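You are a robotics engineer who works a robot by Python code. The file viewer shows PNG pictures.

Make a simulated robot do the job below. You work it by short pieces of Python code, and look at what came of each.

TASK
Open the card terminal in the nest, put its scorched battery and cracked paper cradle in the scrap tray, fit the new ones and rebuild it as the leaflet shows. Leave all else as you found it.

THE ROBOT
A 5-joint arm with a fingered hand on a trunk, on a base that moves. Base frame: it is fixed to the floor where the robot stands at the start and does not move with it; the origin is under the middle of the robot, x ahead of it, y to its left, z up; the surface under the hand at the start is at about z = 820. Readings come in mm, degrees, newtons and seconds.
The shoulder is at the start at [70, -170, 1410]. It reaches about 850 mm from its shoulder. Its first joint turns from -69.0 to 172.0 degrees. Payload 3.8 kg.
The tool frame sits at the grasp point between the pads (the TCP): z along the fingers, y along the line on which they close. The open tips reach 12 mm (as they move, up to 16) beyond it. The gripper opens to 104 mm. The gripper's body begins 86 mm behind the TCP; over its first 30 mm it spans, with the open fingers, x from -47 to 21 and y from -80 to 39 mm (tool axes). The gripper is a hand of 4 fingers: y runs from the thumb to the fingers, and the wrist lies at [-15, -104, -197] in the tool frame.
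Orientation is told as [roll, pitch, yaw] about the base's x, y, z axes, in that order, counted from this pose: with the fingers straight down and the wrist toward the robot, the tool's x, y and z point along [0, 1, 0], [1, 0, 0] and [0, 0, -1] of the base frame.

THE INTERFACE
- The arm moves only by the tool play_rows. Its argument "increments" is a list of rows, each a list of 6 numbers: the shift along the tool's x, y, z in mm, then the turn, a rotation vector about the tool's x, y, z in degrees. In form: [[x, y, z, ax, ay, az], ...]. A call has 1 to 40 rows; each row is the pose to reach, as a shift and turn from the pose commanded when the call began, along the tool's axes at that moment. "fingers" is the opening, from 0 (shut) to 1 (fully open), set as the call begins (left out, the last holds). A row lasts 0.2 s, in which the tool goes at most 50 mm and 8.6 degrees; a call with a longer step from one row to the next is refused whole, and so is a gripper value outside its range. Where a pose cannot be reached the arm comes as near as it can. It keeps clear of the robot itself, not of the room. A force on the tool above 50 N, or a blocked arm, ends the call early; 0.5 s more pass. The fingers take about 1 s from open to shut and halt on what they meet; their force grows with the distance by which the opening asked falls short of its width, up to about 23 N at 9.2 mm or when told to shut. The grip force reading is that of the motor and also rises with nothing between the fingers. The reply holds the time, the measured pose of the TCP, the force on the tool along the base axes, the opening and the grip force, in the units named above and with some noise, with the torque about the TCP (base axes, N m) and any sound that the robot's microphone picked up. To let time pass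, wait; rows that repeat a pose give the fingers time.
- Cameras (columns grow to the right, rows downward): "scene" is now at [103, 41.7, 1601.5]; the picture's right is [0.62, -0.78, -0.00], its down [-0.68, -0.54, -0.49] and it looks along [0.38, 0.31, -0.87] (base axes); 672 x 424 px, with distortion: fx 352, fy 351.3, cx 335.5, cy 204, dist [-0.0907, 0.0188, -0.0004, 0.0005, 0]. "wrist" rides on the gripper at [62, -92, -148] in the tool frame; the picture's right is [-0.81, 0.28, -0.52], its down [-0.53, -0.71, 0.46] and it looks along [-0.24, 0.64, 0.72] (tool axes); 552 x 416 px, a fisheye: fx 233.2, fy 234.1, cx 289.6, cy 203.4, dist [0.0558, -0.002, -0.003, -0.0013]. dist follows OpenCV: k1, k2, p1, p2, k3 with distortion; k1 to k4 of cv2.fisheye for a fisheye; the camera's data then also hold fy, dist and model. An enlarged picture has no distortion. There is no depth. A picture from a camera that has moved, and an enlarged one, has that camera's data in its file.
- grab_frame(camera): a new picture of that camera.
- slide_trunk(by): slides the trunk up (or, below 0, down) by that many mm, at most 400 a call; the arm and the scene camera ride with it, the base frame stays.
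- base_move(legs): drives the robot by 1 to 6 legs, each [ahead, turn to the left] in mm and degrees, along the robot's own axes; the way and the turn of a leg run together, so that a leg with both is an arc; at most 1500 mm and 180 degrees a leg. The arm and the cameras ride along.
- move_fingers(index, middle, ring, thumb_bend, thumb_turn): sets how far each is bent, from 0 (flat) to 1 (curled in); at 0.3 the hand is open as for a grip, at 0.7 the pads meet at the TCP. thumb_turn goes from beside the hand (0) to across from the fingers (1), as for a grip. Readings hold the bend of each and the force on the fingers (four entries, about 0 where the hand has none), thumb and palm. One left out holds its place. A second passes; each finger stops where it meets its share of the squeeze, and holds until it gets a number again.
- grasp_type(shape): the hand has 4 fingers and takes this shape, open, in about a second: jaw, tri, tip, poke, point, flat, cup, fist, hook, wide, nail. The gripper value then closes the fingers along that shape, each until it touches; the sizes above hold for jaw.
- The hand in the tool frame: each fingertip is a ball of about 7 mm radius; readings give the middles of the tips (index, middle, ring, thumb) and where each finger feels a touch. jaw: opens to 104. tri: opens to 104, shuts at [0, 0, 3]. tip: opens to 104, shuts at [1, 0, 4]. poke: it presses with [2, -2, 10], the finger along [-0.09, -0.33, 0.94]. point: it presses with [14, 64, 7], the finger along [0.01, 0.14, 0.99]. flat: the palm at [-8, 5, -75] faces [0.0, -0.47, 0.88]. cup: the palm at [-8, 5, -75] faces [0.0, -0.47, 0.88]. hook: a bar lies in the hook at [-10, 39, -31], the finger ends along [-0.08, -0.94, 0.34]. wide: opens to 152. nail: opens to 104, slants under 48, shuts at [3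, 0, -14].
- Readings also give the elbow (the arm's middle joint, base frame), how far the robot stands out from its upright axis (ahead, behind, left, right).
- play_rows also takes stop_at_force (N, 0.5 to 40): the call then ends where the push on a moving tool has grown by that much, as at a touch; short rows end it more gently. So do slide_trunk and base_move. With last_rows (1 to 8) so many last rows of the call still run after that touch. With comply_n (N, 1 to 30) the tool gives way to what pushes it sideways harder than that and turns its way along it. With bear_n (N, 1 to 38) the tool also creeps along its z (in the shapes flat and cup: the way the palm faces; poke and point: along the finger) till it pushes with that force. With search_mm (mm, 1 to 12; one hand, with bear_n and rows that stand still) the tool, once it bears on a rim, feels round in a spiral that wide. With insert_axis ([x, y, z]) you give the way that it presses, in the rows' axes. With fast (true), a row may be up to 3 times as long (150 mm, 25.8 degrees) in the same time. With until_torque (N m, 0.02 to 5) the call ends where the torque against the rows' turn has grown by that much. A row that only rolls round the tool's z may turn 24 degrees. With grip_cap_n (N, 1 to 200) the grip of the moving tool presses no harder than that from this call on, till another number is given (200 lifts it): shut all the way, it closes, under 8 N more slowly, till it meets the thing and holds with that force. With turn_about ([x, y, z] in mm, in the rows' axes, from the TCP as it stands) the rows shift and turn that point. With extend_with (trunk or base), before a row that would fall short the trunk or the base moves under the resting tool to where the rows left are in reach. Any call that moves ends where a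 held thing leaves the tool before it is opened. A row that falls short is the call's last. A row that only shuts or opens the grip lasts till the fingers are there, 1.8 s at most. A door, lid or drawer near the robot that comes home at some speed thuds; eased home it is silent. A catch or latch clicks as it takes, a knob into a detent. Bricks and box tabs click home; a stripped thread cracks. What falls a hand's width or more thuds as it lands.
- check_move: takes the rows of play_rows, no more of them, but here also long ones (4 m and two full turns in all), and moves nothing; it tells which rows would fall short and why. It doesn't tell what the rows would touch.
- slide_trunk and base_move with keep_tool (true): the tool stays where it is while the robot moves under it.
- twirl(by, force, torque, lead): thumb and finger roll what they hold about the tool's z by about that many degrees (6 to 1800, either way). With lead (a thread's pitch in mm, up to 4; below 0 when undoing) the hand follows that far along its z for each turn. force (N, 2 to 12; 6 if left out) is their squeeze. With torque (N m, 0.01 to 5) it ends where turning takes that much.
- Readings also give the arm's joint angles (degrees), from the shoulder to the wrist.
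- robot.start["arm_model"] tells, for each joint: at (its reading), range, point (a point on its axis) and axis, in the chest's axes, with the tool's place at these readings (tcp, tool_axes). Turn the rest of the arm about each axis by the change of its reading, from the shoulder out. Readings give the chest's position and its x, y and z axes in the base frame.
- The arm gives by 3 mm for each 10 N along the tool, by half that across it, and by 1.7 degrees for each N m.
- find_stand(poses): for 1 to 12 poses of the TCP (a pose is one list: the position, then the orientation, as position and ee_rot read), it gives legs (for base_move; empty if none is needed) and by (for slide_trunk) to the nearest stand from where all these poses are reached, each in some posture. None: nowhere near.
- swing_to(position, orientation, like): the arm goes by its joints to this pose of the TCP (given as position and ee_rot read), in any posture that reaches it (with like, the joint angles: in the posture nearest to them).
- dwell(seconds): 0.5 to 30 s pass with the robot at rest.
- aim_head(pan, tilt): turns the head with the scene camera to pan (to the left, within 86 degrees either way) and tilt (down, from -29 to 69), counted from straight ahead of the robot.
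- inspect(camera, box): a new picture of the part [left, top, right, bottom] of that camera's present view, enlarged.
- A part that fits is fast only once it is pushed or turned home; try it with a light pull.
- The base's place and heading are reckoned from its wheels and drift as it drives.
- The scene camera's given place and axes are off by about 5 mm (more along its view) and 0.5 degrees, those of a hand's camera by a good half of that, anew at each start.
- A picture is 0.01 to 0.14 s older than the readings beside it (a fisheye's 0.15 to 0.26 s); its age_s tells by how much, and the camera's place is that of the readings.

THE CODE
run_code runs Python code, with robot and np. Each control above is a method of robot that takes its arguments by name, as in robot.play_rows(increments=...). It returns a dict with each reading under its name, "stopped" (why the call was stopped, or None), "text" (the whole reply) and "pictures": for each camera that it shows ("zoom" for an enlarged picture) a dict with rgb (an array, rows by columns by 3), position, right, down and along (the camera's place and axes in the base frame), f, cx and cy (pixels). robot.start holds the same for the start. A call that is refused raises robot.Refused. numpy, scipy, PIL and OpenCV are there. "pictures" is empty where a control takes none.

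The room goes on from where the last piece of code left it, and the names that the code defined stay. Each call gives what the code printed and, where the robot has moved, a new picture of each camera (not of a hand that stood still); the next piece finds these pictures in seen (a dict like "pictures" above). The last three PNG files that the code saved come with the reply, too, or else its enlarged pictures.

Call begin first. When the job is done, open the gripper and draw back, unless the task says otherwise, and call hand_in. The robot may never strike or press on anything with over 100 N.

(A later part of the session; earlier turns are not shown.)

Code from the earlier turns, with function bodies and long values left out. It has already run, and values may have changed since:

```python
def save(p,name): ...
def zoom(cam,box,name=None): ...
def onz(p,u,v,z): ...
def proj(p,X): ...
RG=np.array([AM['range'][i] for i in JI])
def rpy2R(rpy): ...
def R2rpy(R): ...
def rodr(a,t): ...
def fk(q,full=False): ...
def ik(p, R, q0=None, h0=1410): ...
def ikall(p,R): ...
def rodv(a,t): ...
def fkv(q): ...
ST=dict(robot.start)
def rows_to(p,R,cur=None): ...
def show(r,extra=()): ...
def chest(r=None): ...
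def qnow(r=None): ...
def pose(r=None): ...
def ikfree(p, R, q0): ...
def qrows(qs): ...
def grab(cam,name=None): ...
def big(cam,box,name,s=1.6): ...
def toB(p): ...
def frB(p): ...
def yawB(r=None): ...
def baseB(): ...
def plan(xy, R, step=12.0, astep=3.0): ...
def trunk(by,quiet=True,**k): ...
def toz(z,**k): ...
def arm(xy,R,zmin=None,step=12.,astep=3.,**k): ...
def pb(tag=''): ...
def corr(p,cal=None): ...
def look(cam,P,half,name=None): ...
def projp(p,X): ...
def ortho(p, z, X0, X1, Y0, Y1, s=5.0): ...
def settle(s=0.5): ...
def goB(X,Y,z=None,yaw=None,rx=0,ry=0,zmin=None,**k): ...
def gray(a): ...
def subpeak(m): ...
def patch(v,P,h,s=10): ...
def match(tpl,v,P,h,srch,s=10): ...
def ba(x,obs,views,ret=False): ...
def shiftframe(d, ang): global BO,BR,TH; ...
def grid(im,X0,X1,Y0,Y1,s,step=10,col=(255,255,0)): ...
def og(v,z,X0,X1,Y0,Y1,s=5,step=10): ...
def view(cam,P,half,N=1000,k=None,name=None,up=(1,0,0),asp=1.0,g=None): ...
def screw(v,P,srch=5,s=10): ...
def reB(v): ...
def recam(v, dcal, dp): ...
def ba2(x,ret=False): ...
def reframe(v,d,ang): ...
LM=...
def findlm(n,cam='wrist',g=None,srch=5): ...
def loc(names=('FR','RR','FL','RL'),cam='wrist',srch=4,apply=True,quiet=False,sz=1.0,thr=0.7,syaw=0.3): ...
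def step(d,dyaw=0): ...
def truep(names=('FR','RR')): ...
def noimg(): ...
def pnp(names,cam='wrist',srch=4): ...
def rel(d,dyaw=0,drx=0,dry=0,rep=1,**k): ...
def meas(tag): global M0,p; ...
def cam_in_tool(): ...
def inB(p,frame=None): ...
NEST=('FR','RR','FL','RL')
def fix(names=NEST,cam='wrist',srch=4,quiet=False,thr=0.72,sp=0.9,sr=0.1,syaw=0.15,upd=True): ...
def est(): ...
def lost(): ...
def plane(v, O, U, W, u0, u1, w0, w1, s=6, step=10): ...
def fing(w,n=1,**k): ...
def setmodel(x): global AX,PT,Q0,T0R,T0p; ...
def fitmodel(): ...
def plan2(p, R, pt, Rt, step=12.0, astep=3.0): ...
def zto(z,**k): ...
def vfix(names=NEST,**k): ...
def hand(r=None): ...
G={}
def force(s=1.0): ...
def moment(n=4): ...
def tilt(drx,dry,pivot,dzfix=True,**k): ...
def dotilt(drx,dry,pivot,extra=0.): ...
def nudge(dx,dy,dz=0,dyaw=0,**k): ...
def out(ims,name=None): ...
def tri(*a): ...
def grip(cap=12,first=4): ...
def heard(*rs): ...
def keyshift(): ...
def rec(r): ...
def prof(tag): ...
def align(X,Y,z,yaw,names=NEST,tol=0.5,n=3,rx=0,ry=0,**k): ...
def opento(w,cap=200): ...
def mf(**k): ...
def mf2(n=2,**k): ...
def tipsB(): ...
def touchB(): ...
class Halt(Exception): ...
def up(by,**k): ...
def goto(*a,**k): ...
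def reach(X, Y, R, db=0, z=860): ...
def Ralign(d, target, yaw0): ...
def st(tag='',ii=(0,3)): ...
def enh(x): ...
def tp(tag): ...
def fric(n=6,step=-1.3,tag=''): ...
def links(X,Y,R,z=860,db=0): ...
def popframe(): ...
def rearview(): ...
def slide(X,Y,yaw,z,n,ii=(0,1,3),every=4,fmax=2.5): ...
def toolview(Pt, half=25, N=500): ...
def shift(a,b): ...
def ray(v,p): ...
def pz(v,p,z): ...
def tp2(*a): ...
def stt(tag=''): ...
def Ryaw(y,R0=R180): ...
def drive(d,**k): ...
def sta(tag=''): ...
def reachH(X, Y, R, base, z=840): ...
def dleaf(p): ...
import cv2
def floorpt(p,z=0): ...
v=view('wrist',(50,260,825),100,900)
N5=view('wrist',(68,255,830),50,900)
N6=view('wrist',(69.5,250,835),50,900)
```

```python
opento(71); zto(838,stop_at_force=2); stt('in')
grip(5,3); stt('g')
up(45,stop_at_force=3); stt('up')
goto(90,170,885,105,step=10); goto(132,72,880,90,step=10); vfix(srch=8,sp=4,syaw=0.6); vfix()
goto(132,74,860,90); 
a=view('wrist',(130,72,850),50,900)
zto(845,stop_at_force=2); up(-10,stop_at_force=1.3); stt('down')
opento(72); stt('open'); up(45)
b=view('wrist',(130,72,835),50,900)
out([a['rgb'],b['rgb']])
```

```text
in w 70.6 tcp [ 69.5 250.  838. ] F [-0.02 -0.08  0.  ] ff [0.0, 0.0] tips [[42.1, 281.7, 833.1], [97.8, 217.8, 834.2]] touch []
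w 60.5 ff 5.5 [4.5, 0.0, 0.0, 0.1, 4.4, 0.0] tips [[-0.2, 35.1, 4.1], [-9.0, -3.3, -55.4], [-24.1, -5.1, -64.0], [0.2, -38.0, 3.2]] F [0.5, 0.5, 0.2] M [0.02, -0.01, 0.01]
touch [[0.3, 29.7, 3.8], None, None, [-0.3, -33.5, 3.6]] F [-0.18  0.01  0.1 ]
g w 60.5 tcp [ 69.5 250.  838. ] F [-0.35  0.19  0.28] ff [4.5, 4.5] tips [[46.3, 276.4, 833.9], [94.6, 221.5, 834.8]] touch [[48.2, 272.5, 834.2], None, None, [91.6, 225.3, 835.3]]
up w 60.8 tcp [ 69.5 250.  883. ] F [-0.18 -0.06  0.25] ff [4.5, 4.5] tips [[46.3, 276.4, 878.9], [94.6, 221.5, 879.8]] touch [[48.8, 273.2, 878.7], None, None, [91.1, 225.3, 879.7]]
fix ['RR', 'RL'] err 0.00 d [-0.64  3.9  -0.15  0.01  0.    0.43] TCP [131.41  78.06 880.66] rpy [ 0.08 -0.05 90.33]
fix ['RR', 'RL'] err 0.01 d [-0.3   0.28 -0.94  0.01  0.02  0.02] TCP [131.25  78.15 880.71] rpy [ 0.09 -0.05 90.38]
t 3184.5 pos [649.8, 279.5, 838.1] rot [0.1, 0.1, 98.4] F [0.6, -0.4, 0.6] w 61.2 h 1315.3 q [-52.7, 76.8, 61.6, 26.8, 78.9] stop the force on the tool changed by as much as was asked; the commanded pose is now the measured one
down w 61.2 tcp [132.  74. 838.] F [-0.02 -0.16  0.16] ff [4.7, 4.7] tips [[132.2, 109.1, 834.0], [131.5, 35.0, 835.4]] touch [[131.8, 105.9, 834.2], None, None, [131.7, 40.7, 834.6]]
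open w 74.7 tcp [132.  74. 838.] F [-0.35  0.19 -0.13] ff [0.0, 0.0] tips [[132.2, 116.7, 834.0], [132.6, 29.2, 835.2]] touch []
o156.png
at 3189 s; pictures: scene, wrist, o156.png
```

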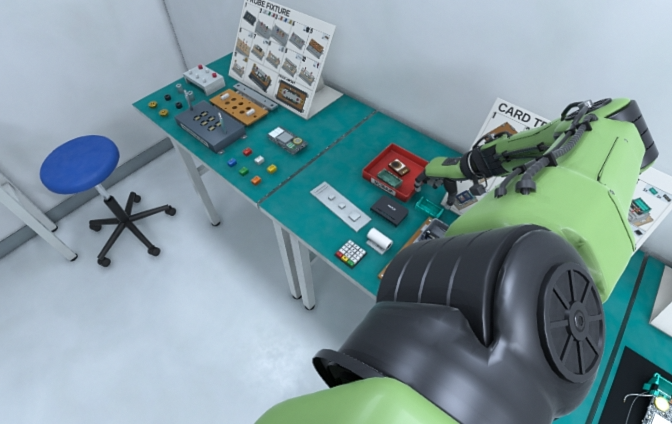

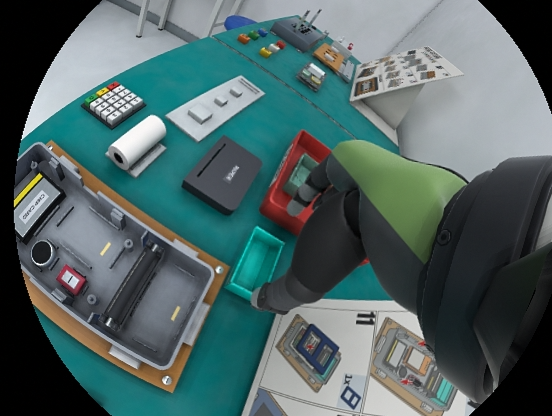

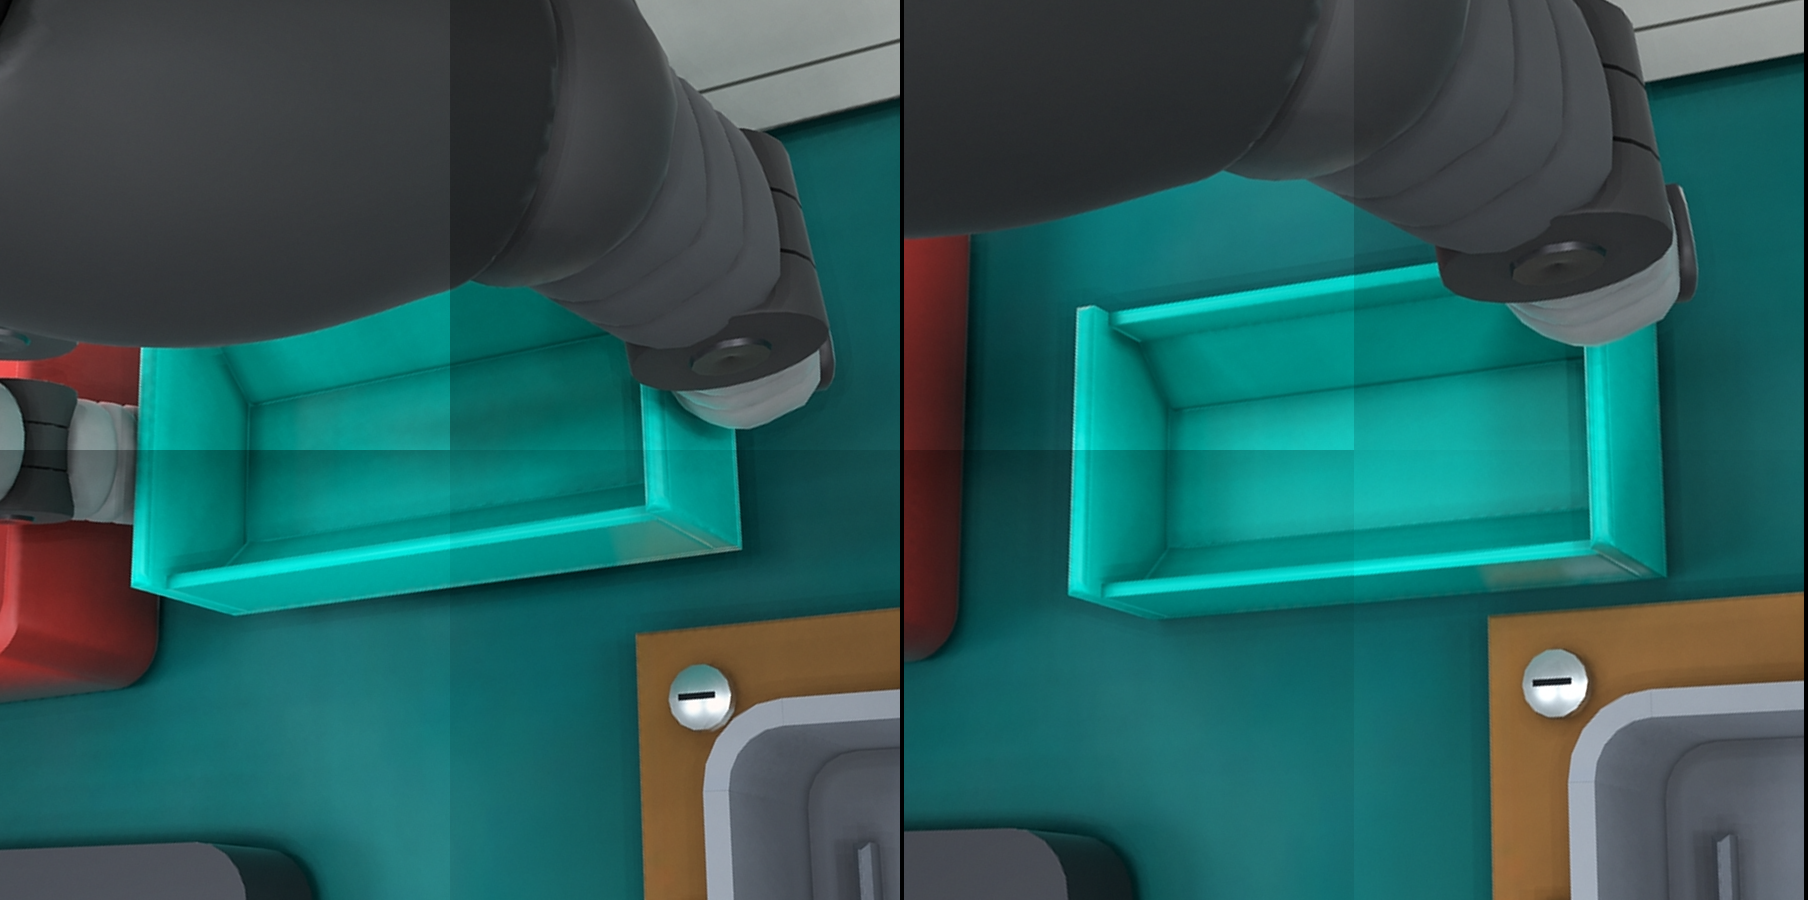

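```python
print(baseB())
for db in (-350,-400,-450,-500,-550):
    print(db,[(y,reach(-88,-320,rpy2R([0,0,y]),db,835)[1:]) for y in (55,65,75,90,123,160,170,180)])
```

```text
[-505.09 -203.65   92.82]
-350 [(55, (1420, False)), (65, (1623, False)), (75, (1493, True)), (90, (1404, True)), (123, (1355, True)), (160, (1326, False)), (170, (1322, False)), (180, (1320, False))]
-400 [(55, (1317, False)), (65, (1437, False)), (75, (1381, True)), (90, (1355, True)), (123, (1331, True)), (160, (1305, False)), (170, (1301, False)), (180, (1299, False))]
-450 [(55, (1376, True)), (65, (1274, True)), (75, (1293, True)), (90, (1307, True)), (123, (1301, True)), (160, (1278, True)), (170, (1273, False)), (180, (1270, False))]
-500 [(55, (1416, True)), (65, (1252, True)), (75, (1254, True)), (90, (1266, True)), (123, (1267, True)), (160, (1241, True)), (170, (1235, True)), (180, (1231, True))]
-550 [(55, (1430, True)), (65, (1258, False)), (75, (1237, True)), (90, (1233, True)), (123, (1228, True)), (160, (1192, True)), (170, (1182, True)), (180, (1175, True))]
at 3189 s; pictures: none, as the robot has not moved
```

```python
print(LM.keys(), NEST); print(G.keys())
v=view('scene',[0,-100,830],330,1200,asp=0.75); out([v['rgb']])
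```

```text
dict_keys(['RL', 'RR', 'FL', 'FR', 'k0', 'k2', 'k9', 'k11']) ('FR', 'RR', 'FL', 'RL')
dict_keys(['cover', 'cover_tab', 'top', 'top_tab', 'keypad', 'keypad_tab', 'frame_rest', 'board_pick', 'board_rest'])
o157.png
at 3189 s; pictures: o157.png
```

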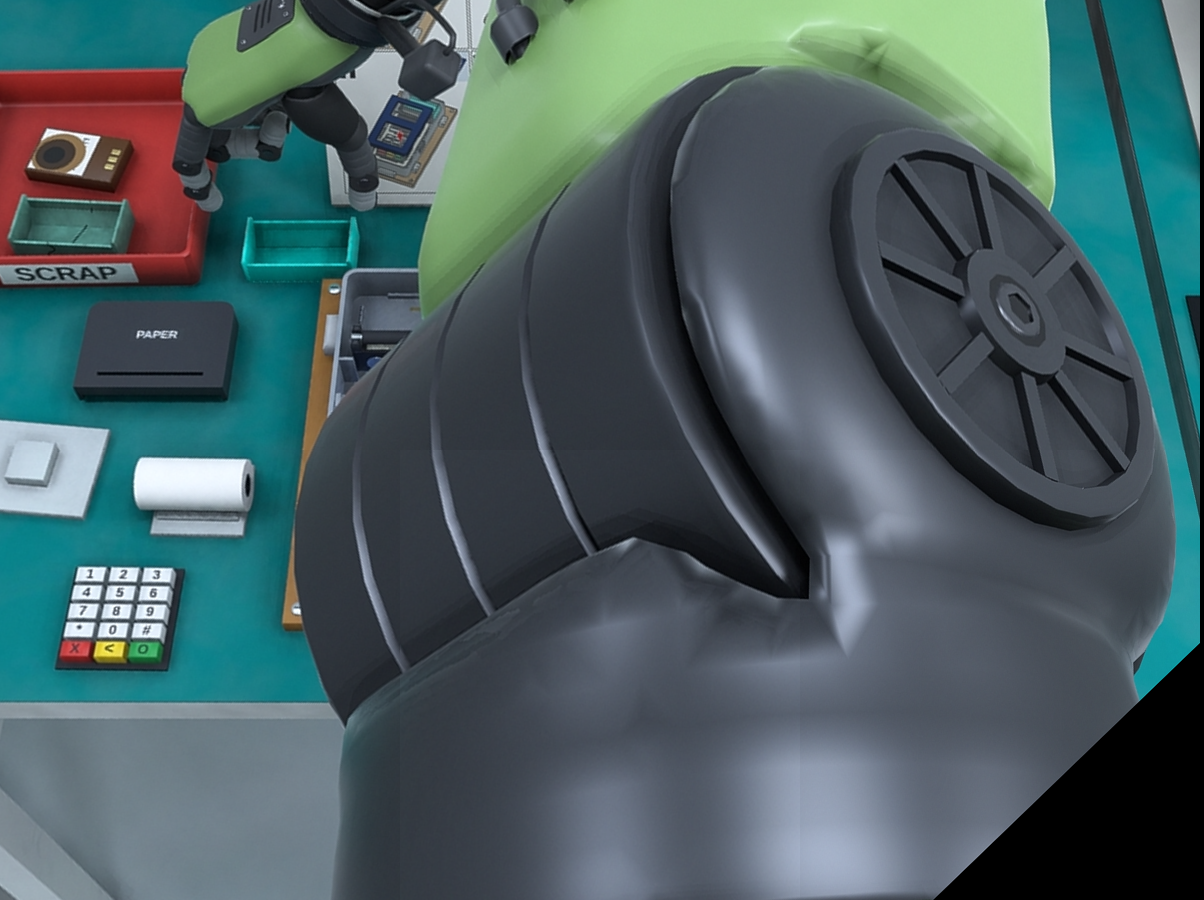

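```python
print(ST['text'] if 'text' in ST else ST)
zto(905); goto(20,20,905,90); vfix(); print(baseB(), ST['chest position'])
r=robot.aim_head(pan=-86,tilt=55); rec(r)
g=grab('scene'); out([g['rgb']])
```

```text
time: 3188.9
position: [649.8, 280.2, 881.7]
ee_rot: [0.1, 0.1, 98.4]
contact_force: [-0.3, 0.6, -0.2]
moment: [0.01, 0.0, -0.02]
width: 74.7
finger_force: 0.1
shape: tip
bend: [0.42, 0.93, 0.95, 0.41, 1.0]
finger forces: [0.1, 0.0, 0.1, 0.1, 0.1, 0.1]
fingertips: [[-0.2, 42.7, 4.0], [-8.5, -4.2, -47.1], [-24.7, -6.9, -55.6], [-0.6, -44.8, 2.9]]
joint angles: [-52.7, 76.7, 0.0, 61.7, 0.0, 26.8, 78.8]
elbow: [546.8, 37.0, 1289.8]
trunk travel left (down, up): [-813.0, 127.0]
robot x, y, heading: [56.7, -84.5, 100.8]
stands out: [301.0, 272.0, 309.0, 707.0]
chest position: [61.6, -82.7, 1360.6]
chest axes: [[-0.1903, 0.9817, 0.0], [-0.9817, -0.1903, 0.0006], [0.0006, 0.0001, 1.0]]
head pan, tilt: [-52.1, 52.0]
fix ['FR', 'RR'] err 0.02 d [-0.59  0.09 -1.63 -0.    0.06 -0.04] TCP [ 20.6   19.52 905.32] rpy [ 0.16  0.04 90.32]
[-505.37 -203.4    92.8 ] [61.8, -82.7, 1466.5]
o158.png
at 3196 s; pictures: scene, wrist, o158.png
```

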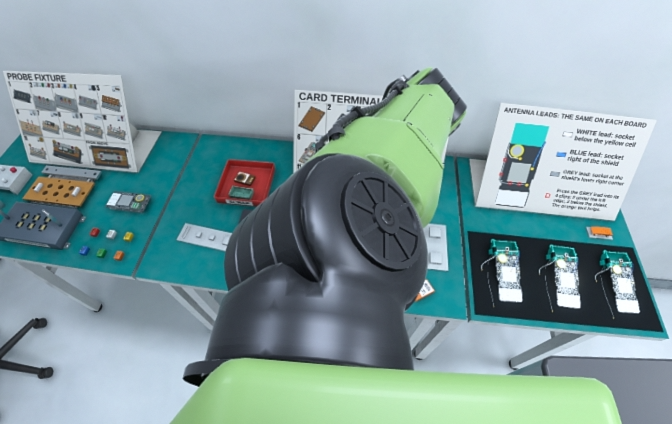

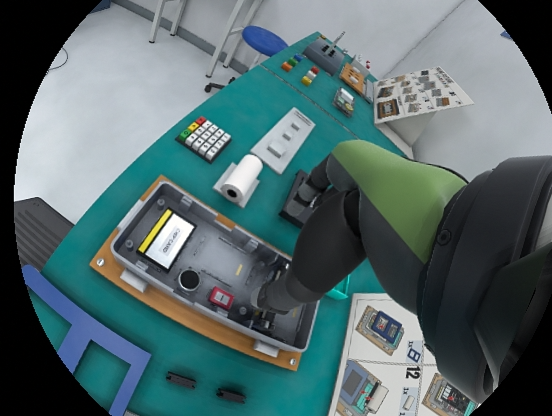

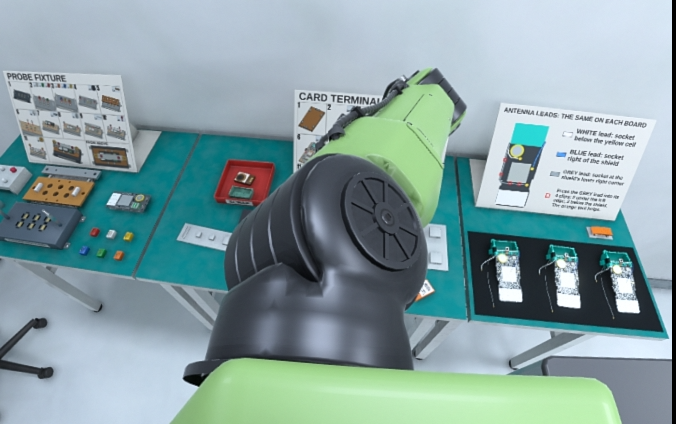

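```python
g['cam']='scene'; gb=inB(g)
def rayd(gb,px):
    K=np.array([[gb['f'],0,gb['cx']],[0,gb.get('fy',gb['f']),gb['cy']],[0,0,1]]); u=cv2.undistortPoints(np.array([[px]],float),K,np.array(gb['dist']))[0,0]
    return u[0]*gb['right']+u[1]*gb['down']+gb['along']
for px in [(543,357),(665,365),(545,380),(668,420),(468,320),(668,338),(515,367)]:
    d=rayd(gb,px); print(px,[(gb['position']+d*(z-gb['position'][2])/d[2]).round(0).tolist() for z in (0,400,820)])
r=robot.aim_head(pan=-86,tilt=69); rec(r)
g=grab('scene'); z=zoom('scene',[400,100,672,424]); out([g['rgb'],z['rgb']])
```

```text
(543, 357) [[-11.0, -1051.0, 0.0], [-111.0, -833.0, 400.0], [-216.0, -604.0, 820.0]]
(665, 365) [[0.0, -1641.0, 0.0], [-103.0, -1282.0, 400.0], [-211.0, -904.0, 820.0]]
(545, 380) [[-111.0, -1043.0, 0.0], [-187.0, -827.0, 400.0], [-267.0, -600.0, 820.0]]
(668, 420) [[-233.0, -1567.0, 0.0], [-280.0, -1225.0, 400.0], [-329.0, -867.0, 820.0]]
(468, 320) [[130.0, -712.0, 0.0], [-4.0, -575.0, 400.0], [-145.0, -432.0, 820.0]]
(668, 338) [[131.0, -1707.0, 0.0], [-4.0, -1331.0, 400.0], [-145.0, -937.0, 820.0]]
(515, 367) [[-66.0, -912.0, 0.0], [-153.0, -728.0, 400.0], [-245.0, -534.0, 820.0]]
o159.png
at 3197 s; pictures: scene, wrist, o159.png
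```

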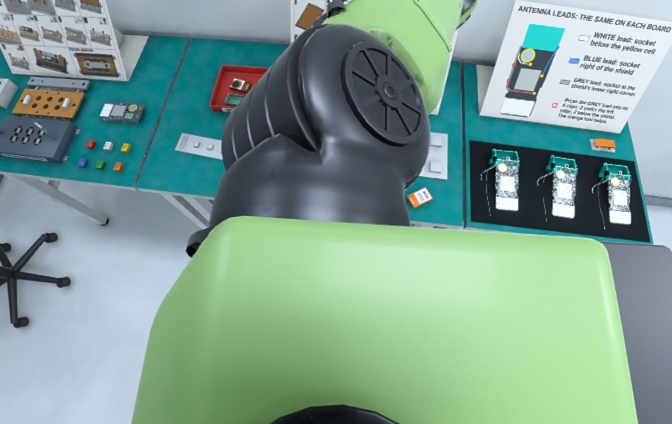

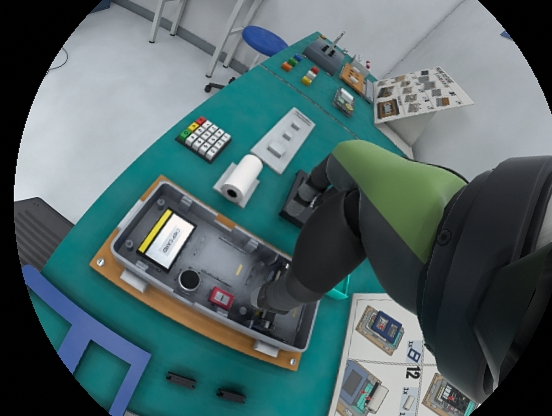

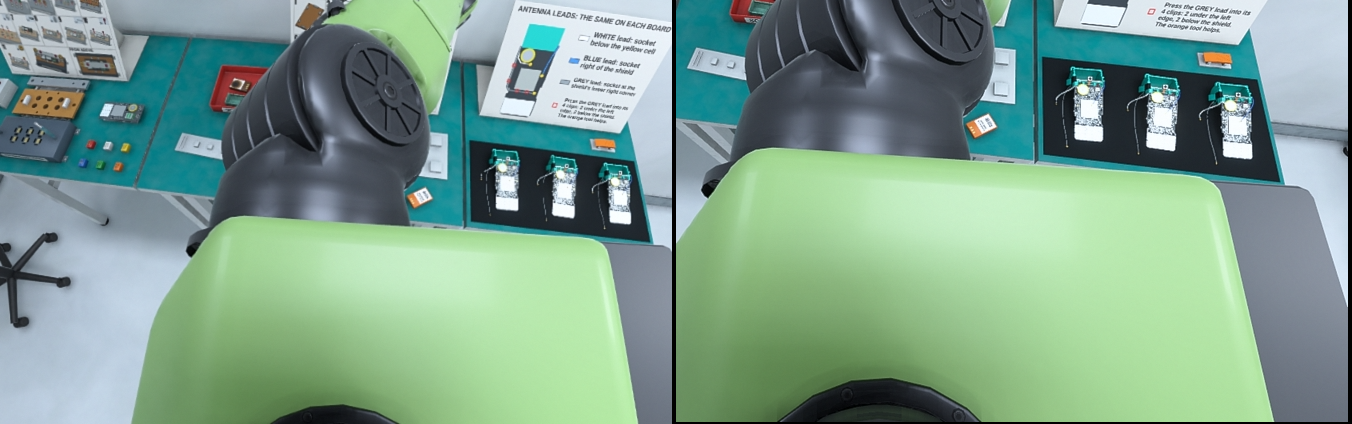

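```python
rec(robot.aim_head(pan=-45,tilt=55))
drive(-500); print(est(), ST['joint angles'])
for yaw in (55,65,90,123,160,180):
    print(yaw, reach(-88,-320,rpy2R([0,0,yaw]),0,835))
v=view('scene',[-40,-280,825],200,1000,asp=0.8); out([v['rgb']])
```

```text
t 3201.7 pos [645.4, -296.2, 904.0] rot [0.2, 0.1, 98.9] F [0.0, -0.5, -0.9] w 74.7 h 1466.6 q [-52.2, 60.9, 78.2, 10.1, 63.1] stop None
base [-468.95 -725.76   93.4 ]
(array([  48.92, -498.66,  905.71]), array([[-1.  , -0.02, -0.  ],
       [-0.02,  1.  , -0.  ],
       [ 0.  , -0.  , -1.  ]])) [-52.3, 60.9, 0.0, 78.2, 0.0, 10.1, 63.1]
55 (array([-15.,  30.,  90., -48.,  53.]), 1424, True)
65 (array([-65., 116., 120., -48., 141.]), 1254, True)
90 (array([-53.,  98., 114., -27., 101.]), 1253, True)
123 (array([-54., 100., 102.,   5.,  76.]), 1253, True)
160 (array([-58., 112.,  91.,  36.,  55.]), 1224, True)
180 (array([-62., 120.,  85.,  49.,  43.]), 1211, True)
o160.png
at 3203 s; pictures: scene, wrist, o160.png
```

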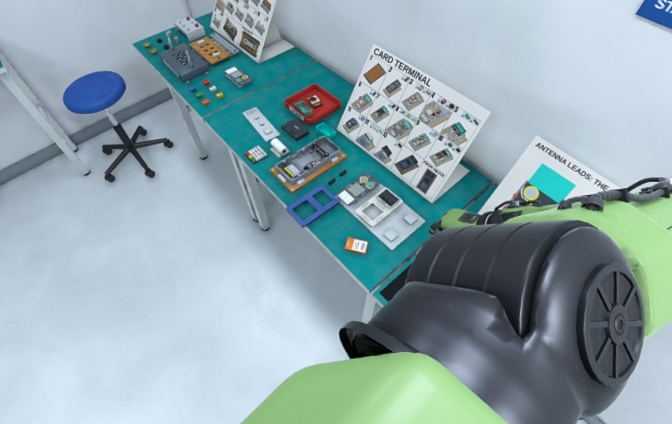

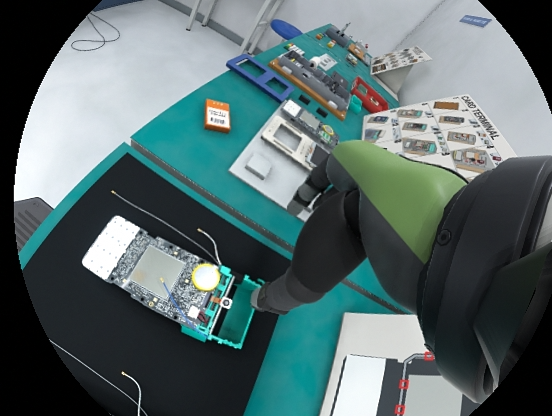

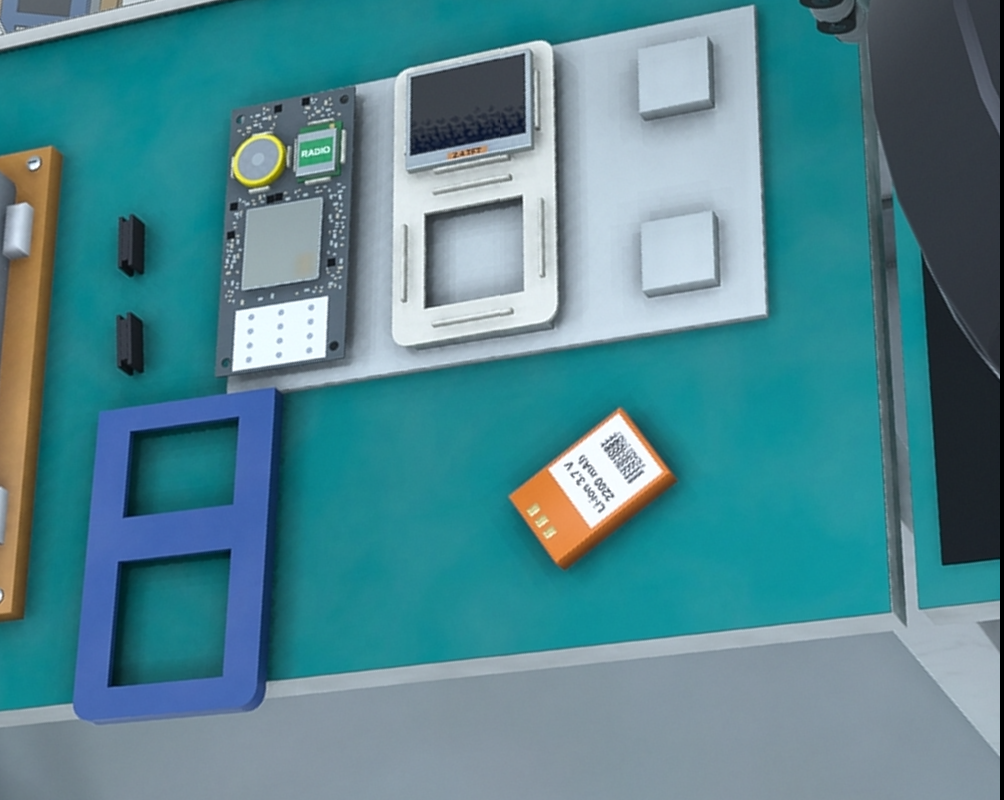

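```python
for db in (0,-60,-120,-200):
    print(db,[ (yaw,reach(-88,-320,rpy2R([0,0,yaw]),db,835)) for yaw in (90,180,200,213.4)])
print(RG)
vs=view('scene',[-90,-320,831],50,700); out([og(vs,831,-140,-40,-370,-270,7)])
```

```text
0 [(90, (array([-53.,  98., 114., -27., 101.]), 1253, True)), (180, (array([-62., 120.,  85.,  49.,  43.]), 1211, True)), (200, (array([-68., 128.,  79.,  59.,  29.]), 1216, False)), (213.4, (array([-75., 134.,  74.,  62.,  18.]), 1233, False))]
-60 [(90, (array([-54., 113., 110., -23., 116.]), 1217, True)), (180, (array([-54., 126.,  79.,  60.,  52.]), 1130, True)), (200, (array([-61., 133.,  71.,  71.,  36.]), 1129, True)), (213.4, (array([-68., 138.,  66.,  75.,  25.]), 1153, False))]
-120 [(90, (array([-55., 126., 103., -16., 129.]), 1184, True)), (180, (array([-39., 136.,  65.,  82.,  66.]), 938, False)), (200, (array([-47., 141.,  57.,  94.,  48.]), 946, False)), (213.4, (array([-54., 145.,  48., 103.,  35.]), 948, False))]
-200 [(90, (array([-55., 138.,  90.,  -3., 141.]), 1132, True)), (180, (array([-43., 144.,  59.,  77.,  68.]), 926, False)), (200, (array([-53., 149.,  47.,  91.,  48.]), 942, False)), (213.4, (array([-61., 151.,  37., 101.,  35.]), 956, False))]
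[[ -66.  170.]
 [ -23.  147.]
 [   2.  144.]
 [-115.  115.]
 [-172.  172.]]
o161.png
at 3203 s; pictures: o161.png
```

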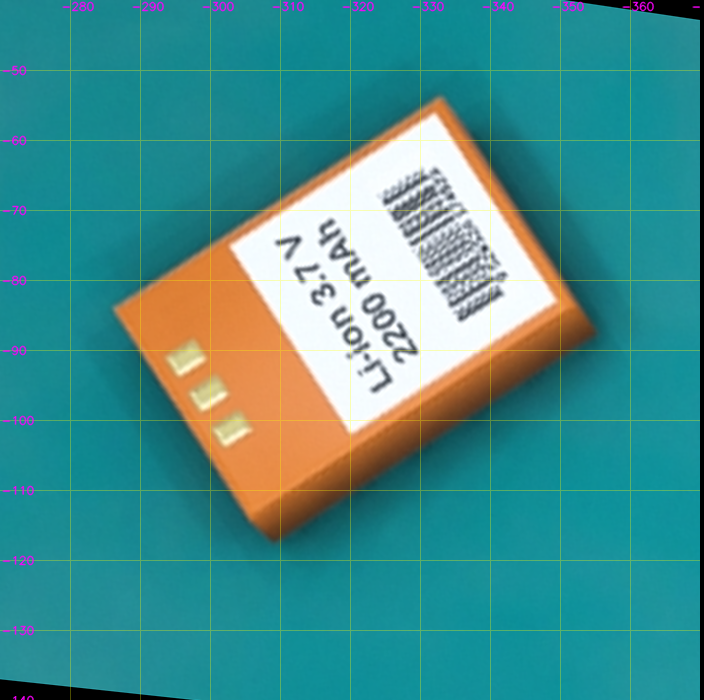

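```python
p,R=est()
for tgt in [(-84,-319,122.5),(-84,-380,100)]:
    rows,d=plan2(p,R,np.array([tgt[0],tgt[1],p[2]]),rpy2R([0,0,tgt[2]])); print(len(rows),d.round(0))
```

```text
19 [  6.  13.  19.  26.  33.  40.  47.  54.  62.  69.  77.  84.  92. 100. 108. 117. 125. 134. 144.]
15 [ 3.  7. 11. 16. 21. 26. 32. 39. 46. 53. 61. 69. 77. 86. 95.]
at 3203 s; pictures: none, as the robot has not moved
```

```python
goto(-84,-319,875,122.5); opento(76); settle(); print(est(),ST['joint angles'],ST['chest position'])
vw=view('wrist',[-84,-319,831],50,700); vs=view('scene',[-84,-319,831],60,700)
out([og(vw,831,-130,-40,-365,-275,7),vs['rgb']])
```

```text
(array([ -84., -319.,  875.]), array([[-0.84, -0.54,  0.  ],
       [-0.54,  0.84,  0.  ],
       [ 0.  ,  0.  , -1.  ]])) [-53.7, 99.5, 0.0, 102.3, 0.0, 4.7, 76.3] [160.8, -595.7, 1294.0]
o162.png
at 3211 s; pictures: scene, wrist, o162.png
```

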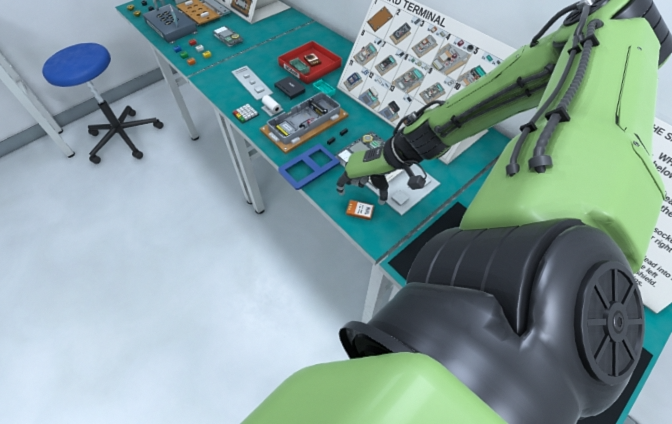

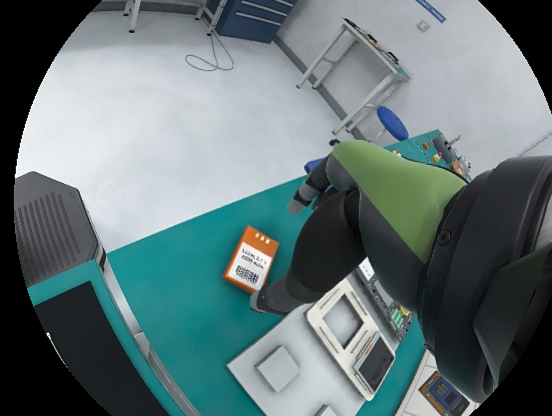

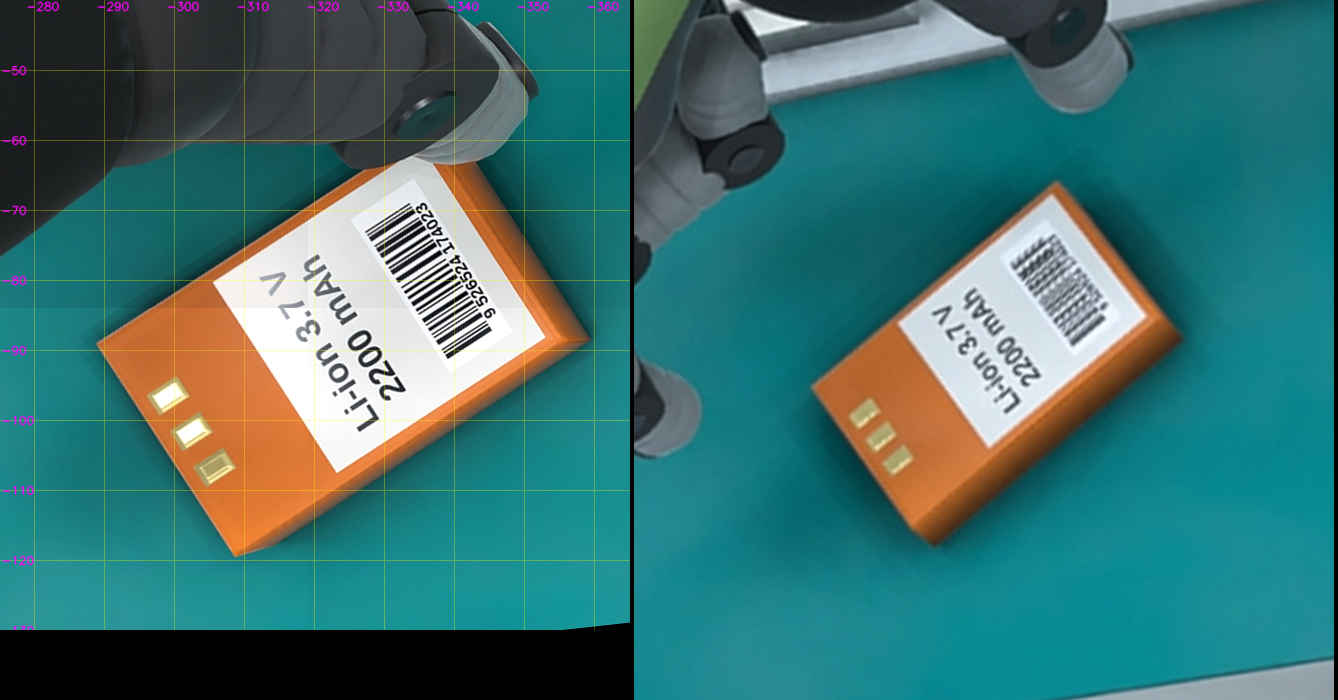

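```python
goto(-88.8,-322,850,123.5); opento(66); stt('pre')
zto(838); r=up(-8,stop_at_force=2); stt('down')
vw=view('wrist',[-88.8,-322,828],50,700); vs=view('scene',[-88.8,-322,828],60,700)
out([vw['rgb'],vs['rgb']])
```

```text
pre w 67.3 tcp [ -88.8 -322.   850. ] F [ 0.07 -0.08 -0.1 ] ff [0.0, 0.0] tips [[-110.3, -288.8, 845.4], [-65.9, -355.3, 846.5]] touch []
t 3217.3 pos [484.4, -144.6, 831.8] rot [0.1, 0.0, 131.3] F [0.5, 0.6, 0.9] w 66.8 h 1250.8 q [-53.7, 99.6, 103.0, 4.8, 75.3] stop the force on the tool changed by as much as was asked; the commanded pose is now the measured one
down w 66.8 tcp [ -88.8 -322.   832.2] F [ 0.53 -0.42  1.71] ff [1.4, 0.3] tips [[-110.3, -288.8, 827.6], [-65.9, -355.3, 828.8]] touch [[-115.5, -286.5, 820.2], None, None, [-66.0, -362.6, 820.4]]
o163.png
at 3218 s; pictures: scene, wrist, o163.png
```

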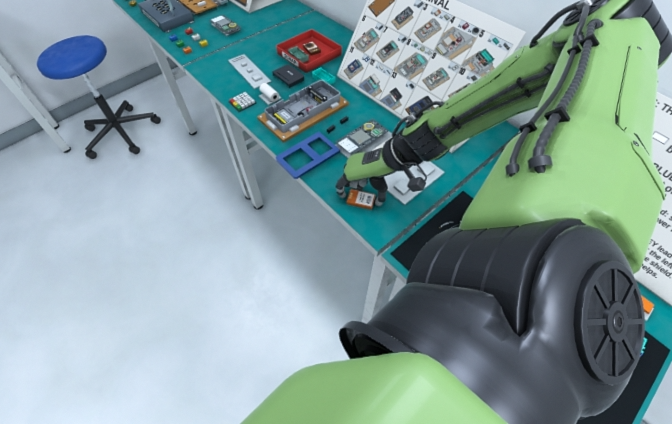

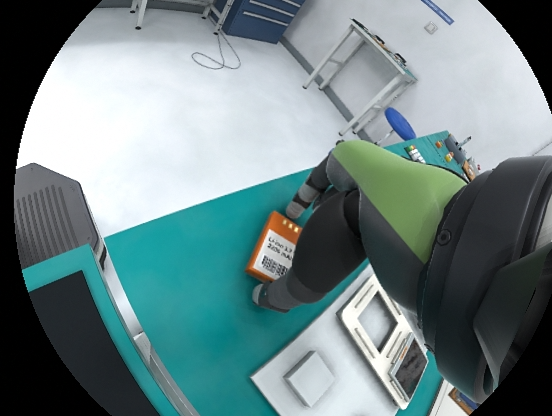

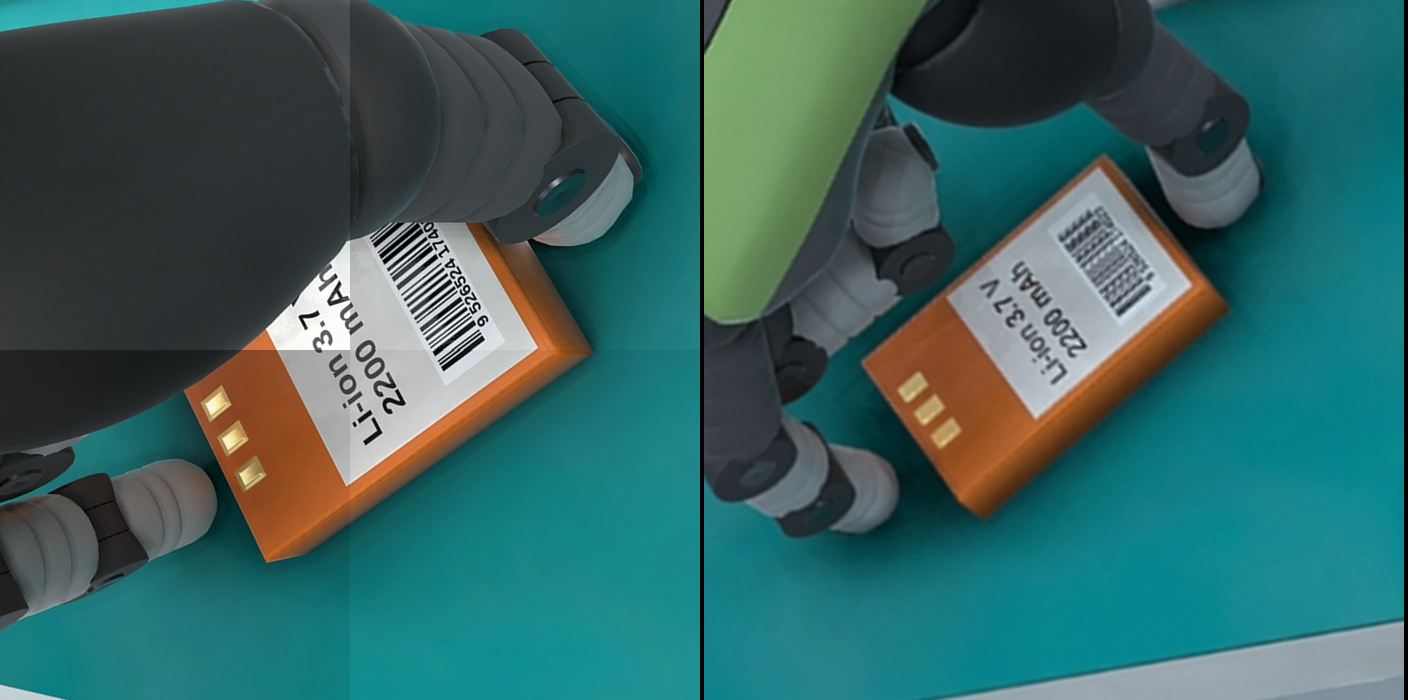

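```python
up(1.0); grip(8,3); stt('grip'); up(6); stt('lift')
vw=view('wrist',[-88.8,-322,833],50,700); vs=view('scene',[-88.8,-322,833],60,700)
out([vw['rgb'],vs['rgb']])
```

```text
w 49.9 ff 7.8 [7.8, 0.0, 0.1, 0.1, 7.7, 0.0] tips [[0.6, 29.9, 4.2], [-8.6, -3.2, -58.5], [-24.9, -3.6, -65.1], [-0.2, -35.8, 3.7]] F [0.3, -0.6, -0.2] M [0.01, -0.01, -0.01]
touch [[0.1, 25.9, 4.3], None, None, [0.0, -30.0, 3.1]] F [-0.17 -0.21  0.13]
grip w 49.9 tcp [ -88.8 -322.   833.2] F [ 0.14 -0.03  0.21] ff [7.8, 7.7] tips [[-105.8, -297.4, 829.0], [-68.9, -351.7, 829.6]] touch [[-103.3, -300.6, 829.0], None, None, [-72.6, -347.0, 830.2]]
lift w 49.9 tcp [ -88.8 -322.   839.2] F [ 0.15  0.14 -0.32] ff [7.6, 7.7] tips [[-105.8, -297.4, 835.0], [-68.9, -351.7, 835.6]] touch [[-103.6, -300.0, 834.8], None, None, [-72.7, -347.4, 836.4]]
o164.png
at 3225 s; pictures: scene, wrist, o164.png
```

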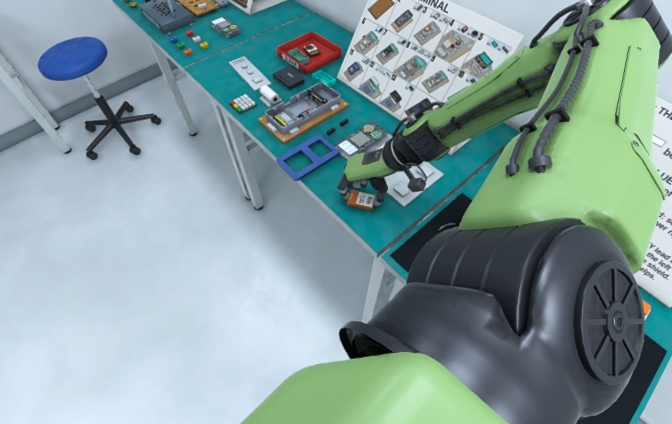

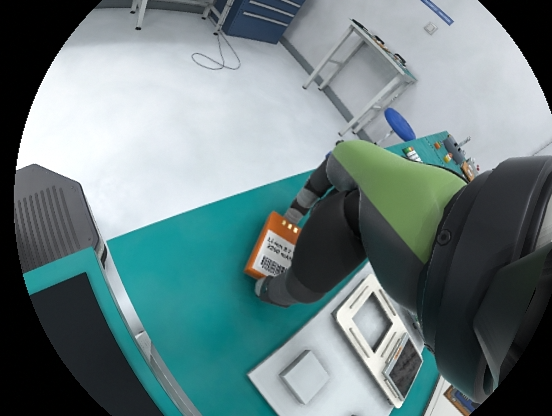

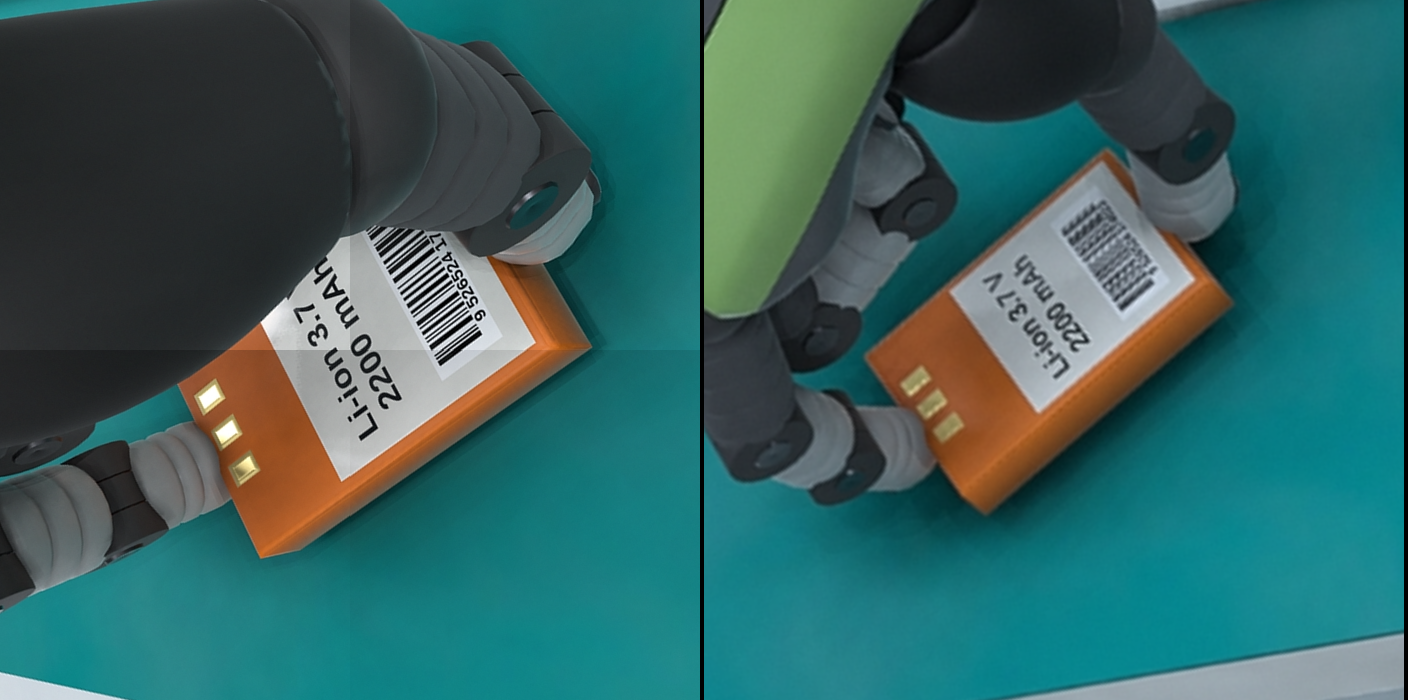

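```python
print(reach(-88.8,-322,rpy2R([0,0,80]),0,845), reach(-88.8,-322,rpy2R([0,0,170]),0,845))
goto(-88.8,-322,842,80); stt('turned')
zto(835.5); up(-4,stop_at_force=1.5); stt('set'); opento(66); up(30)
goto(-88.8,-322,865,170); opento(50)
vw=view('wrist',[-88.8,-322,831],50,700); vs=view('scene',[-88.8,-322,831],60,700)
out([og(vw,831.6,-135,-45,-365,-275,7),vs['rgb']])
```

```text
(array([-55., 101., 118., -37., 112.]), 1258, True) (array([-60., 116.,  88.,  42.,  49.]), 1229, True)
turned w 49.8 tcp [ -88.8 -322.   842. ] F [-0.04  0.11 -0.47] ff [8.0, 7.8] tips [[-84.2, -292.5, 837.8], [-94.8, -357.3, 838.3]] touch [[-84.0, -296.3, 838.4], None, None, [-93.7, -352.0, 838.7]]
t 3231.9 pos [484.5, -144.2, 833.2] rot [0.1, 0.1, 88.0] F [0.1, 0.8, 1.5] w 49.8 h 1244.7 q [-55.5, 101.7, 118.6, -36.8, 112.7] stop the force on the tool changed by as much as was asked; the commanded pose is now the measured one
set w 49.8 tcp [ -88.8 -322.   833.5] F [ 0.23 -0.01  0.5 ] ff [9.0, 8.1] tips [[-84.2, -292.5, 829.3], [-94.8, -357.3, 829.8]] touch [[-84.5, -296.6, 828.9], None, None, [-93.8, -351.5, 830.3]]
o165.png
at 3246 s; pictures: scene, wrist, o165.png
```

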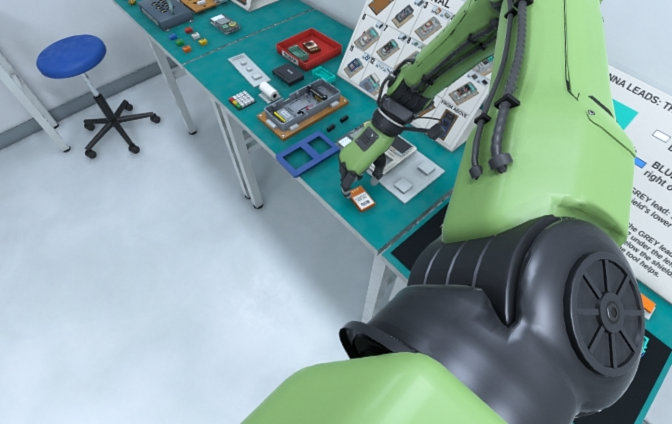

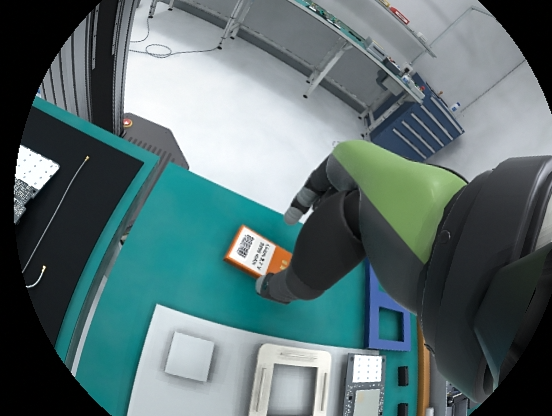

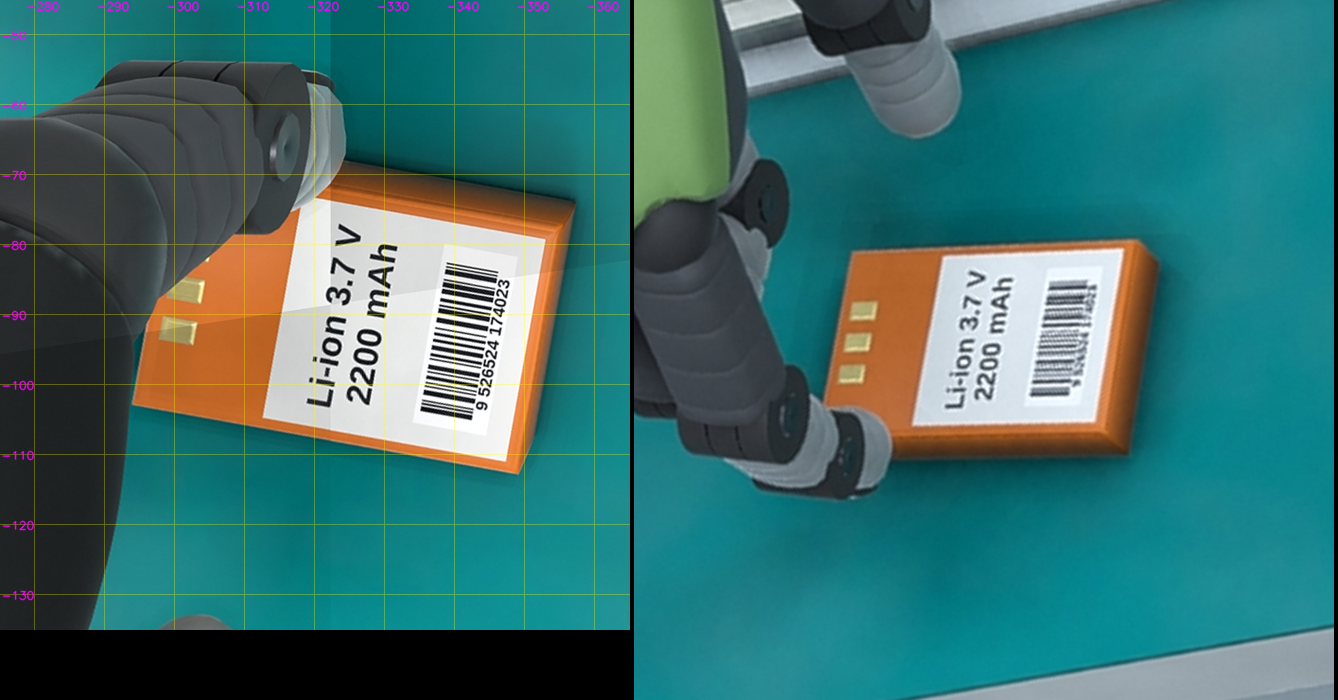

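```python
goto(-90,-324.6,845,170); opento(47); zto(837); up(-7,stop_at_force=2); stt('down'); up(1.0); grip(8,3); stt('grip'); up(6); stt('lift')
vw=view('wrist',[-90,-324,833],50,700); vs=view('scene',[-90,-324,833],60,700)
out([vw['rgb'],vs['rgb']])
```

```text
t 3251.2 pos [484.0, -146.0, 832.6] rot [0.2, -0.2, 177.9] F [0.3, -0.4, -0.2] w 47.8 h 1216.7 q [-59.8, 115.5, 88.4, 42.3, 49.0] stop the force on the tool changed by as much as was asked; the commanded pose is now the measured one
down w 47.8 tcp [ -90.  -324.6  833.2] F [ 0.27 -0.38  0.68] ff [0.7, 0.0] tips [[-120.0, -318.9, 829.6], [-59.0, -330.1, 830.0]] touch [[-123.6, -321.8, 821.2], None, None, None]
w 30.5 ff 8.3 [6.8, 0.0, 0.0, 0.0, 6.8, 0.0] tips [[-0.7, 21.8, 3.6], [-9.1, -2.3, -58.6], [-25.4, -5.0, -65.0], [0.9, -24.2, 2.9]] F [-0.9, -0.1, 1.1] M [-0.04, -0.03, 0.01]
touch [[-0.1, 16.4, 4.2], None, None, [1.4, -19.2, 2.7]] F [-0.43 -0.3   0.24]
grip w 30.5 tcp [ -90.  -324.6  834.2] F [ 0.48  0.03 -0.34] ff [7.2, 7.1] tips [[-111.3, -320.1, 830.6], [-66.3, -329.7, 831.3]] touch [[-106.5, -322.3, 830.0], None, None, [-71.0, -327.2, 832.0]]
lift w 31.5 tcp [ -90.  -324.6  840.2] F [-0.35 -0.26 -0.35] ff [7.4, 7.3] tips [[-111.3, -320.1, 836.6], [-66.5, -328.8, 839.2]] touch [[-106.1, -321.9, 835.9], None, None, [-70.8, -326.9, 837.4]]
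o166.png
at 3258 s; pictures: scene, wrist, o166.png
```

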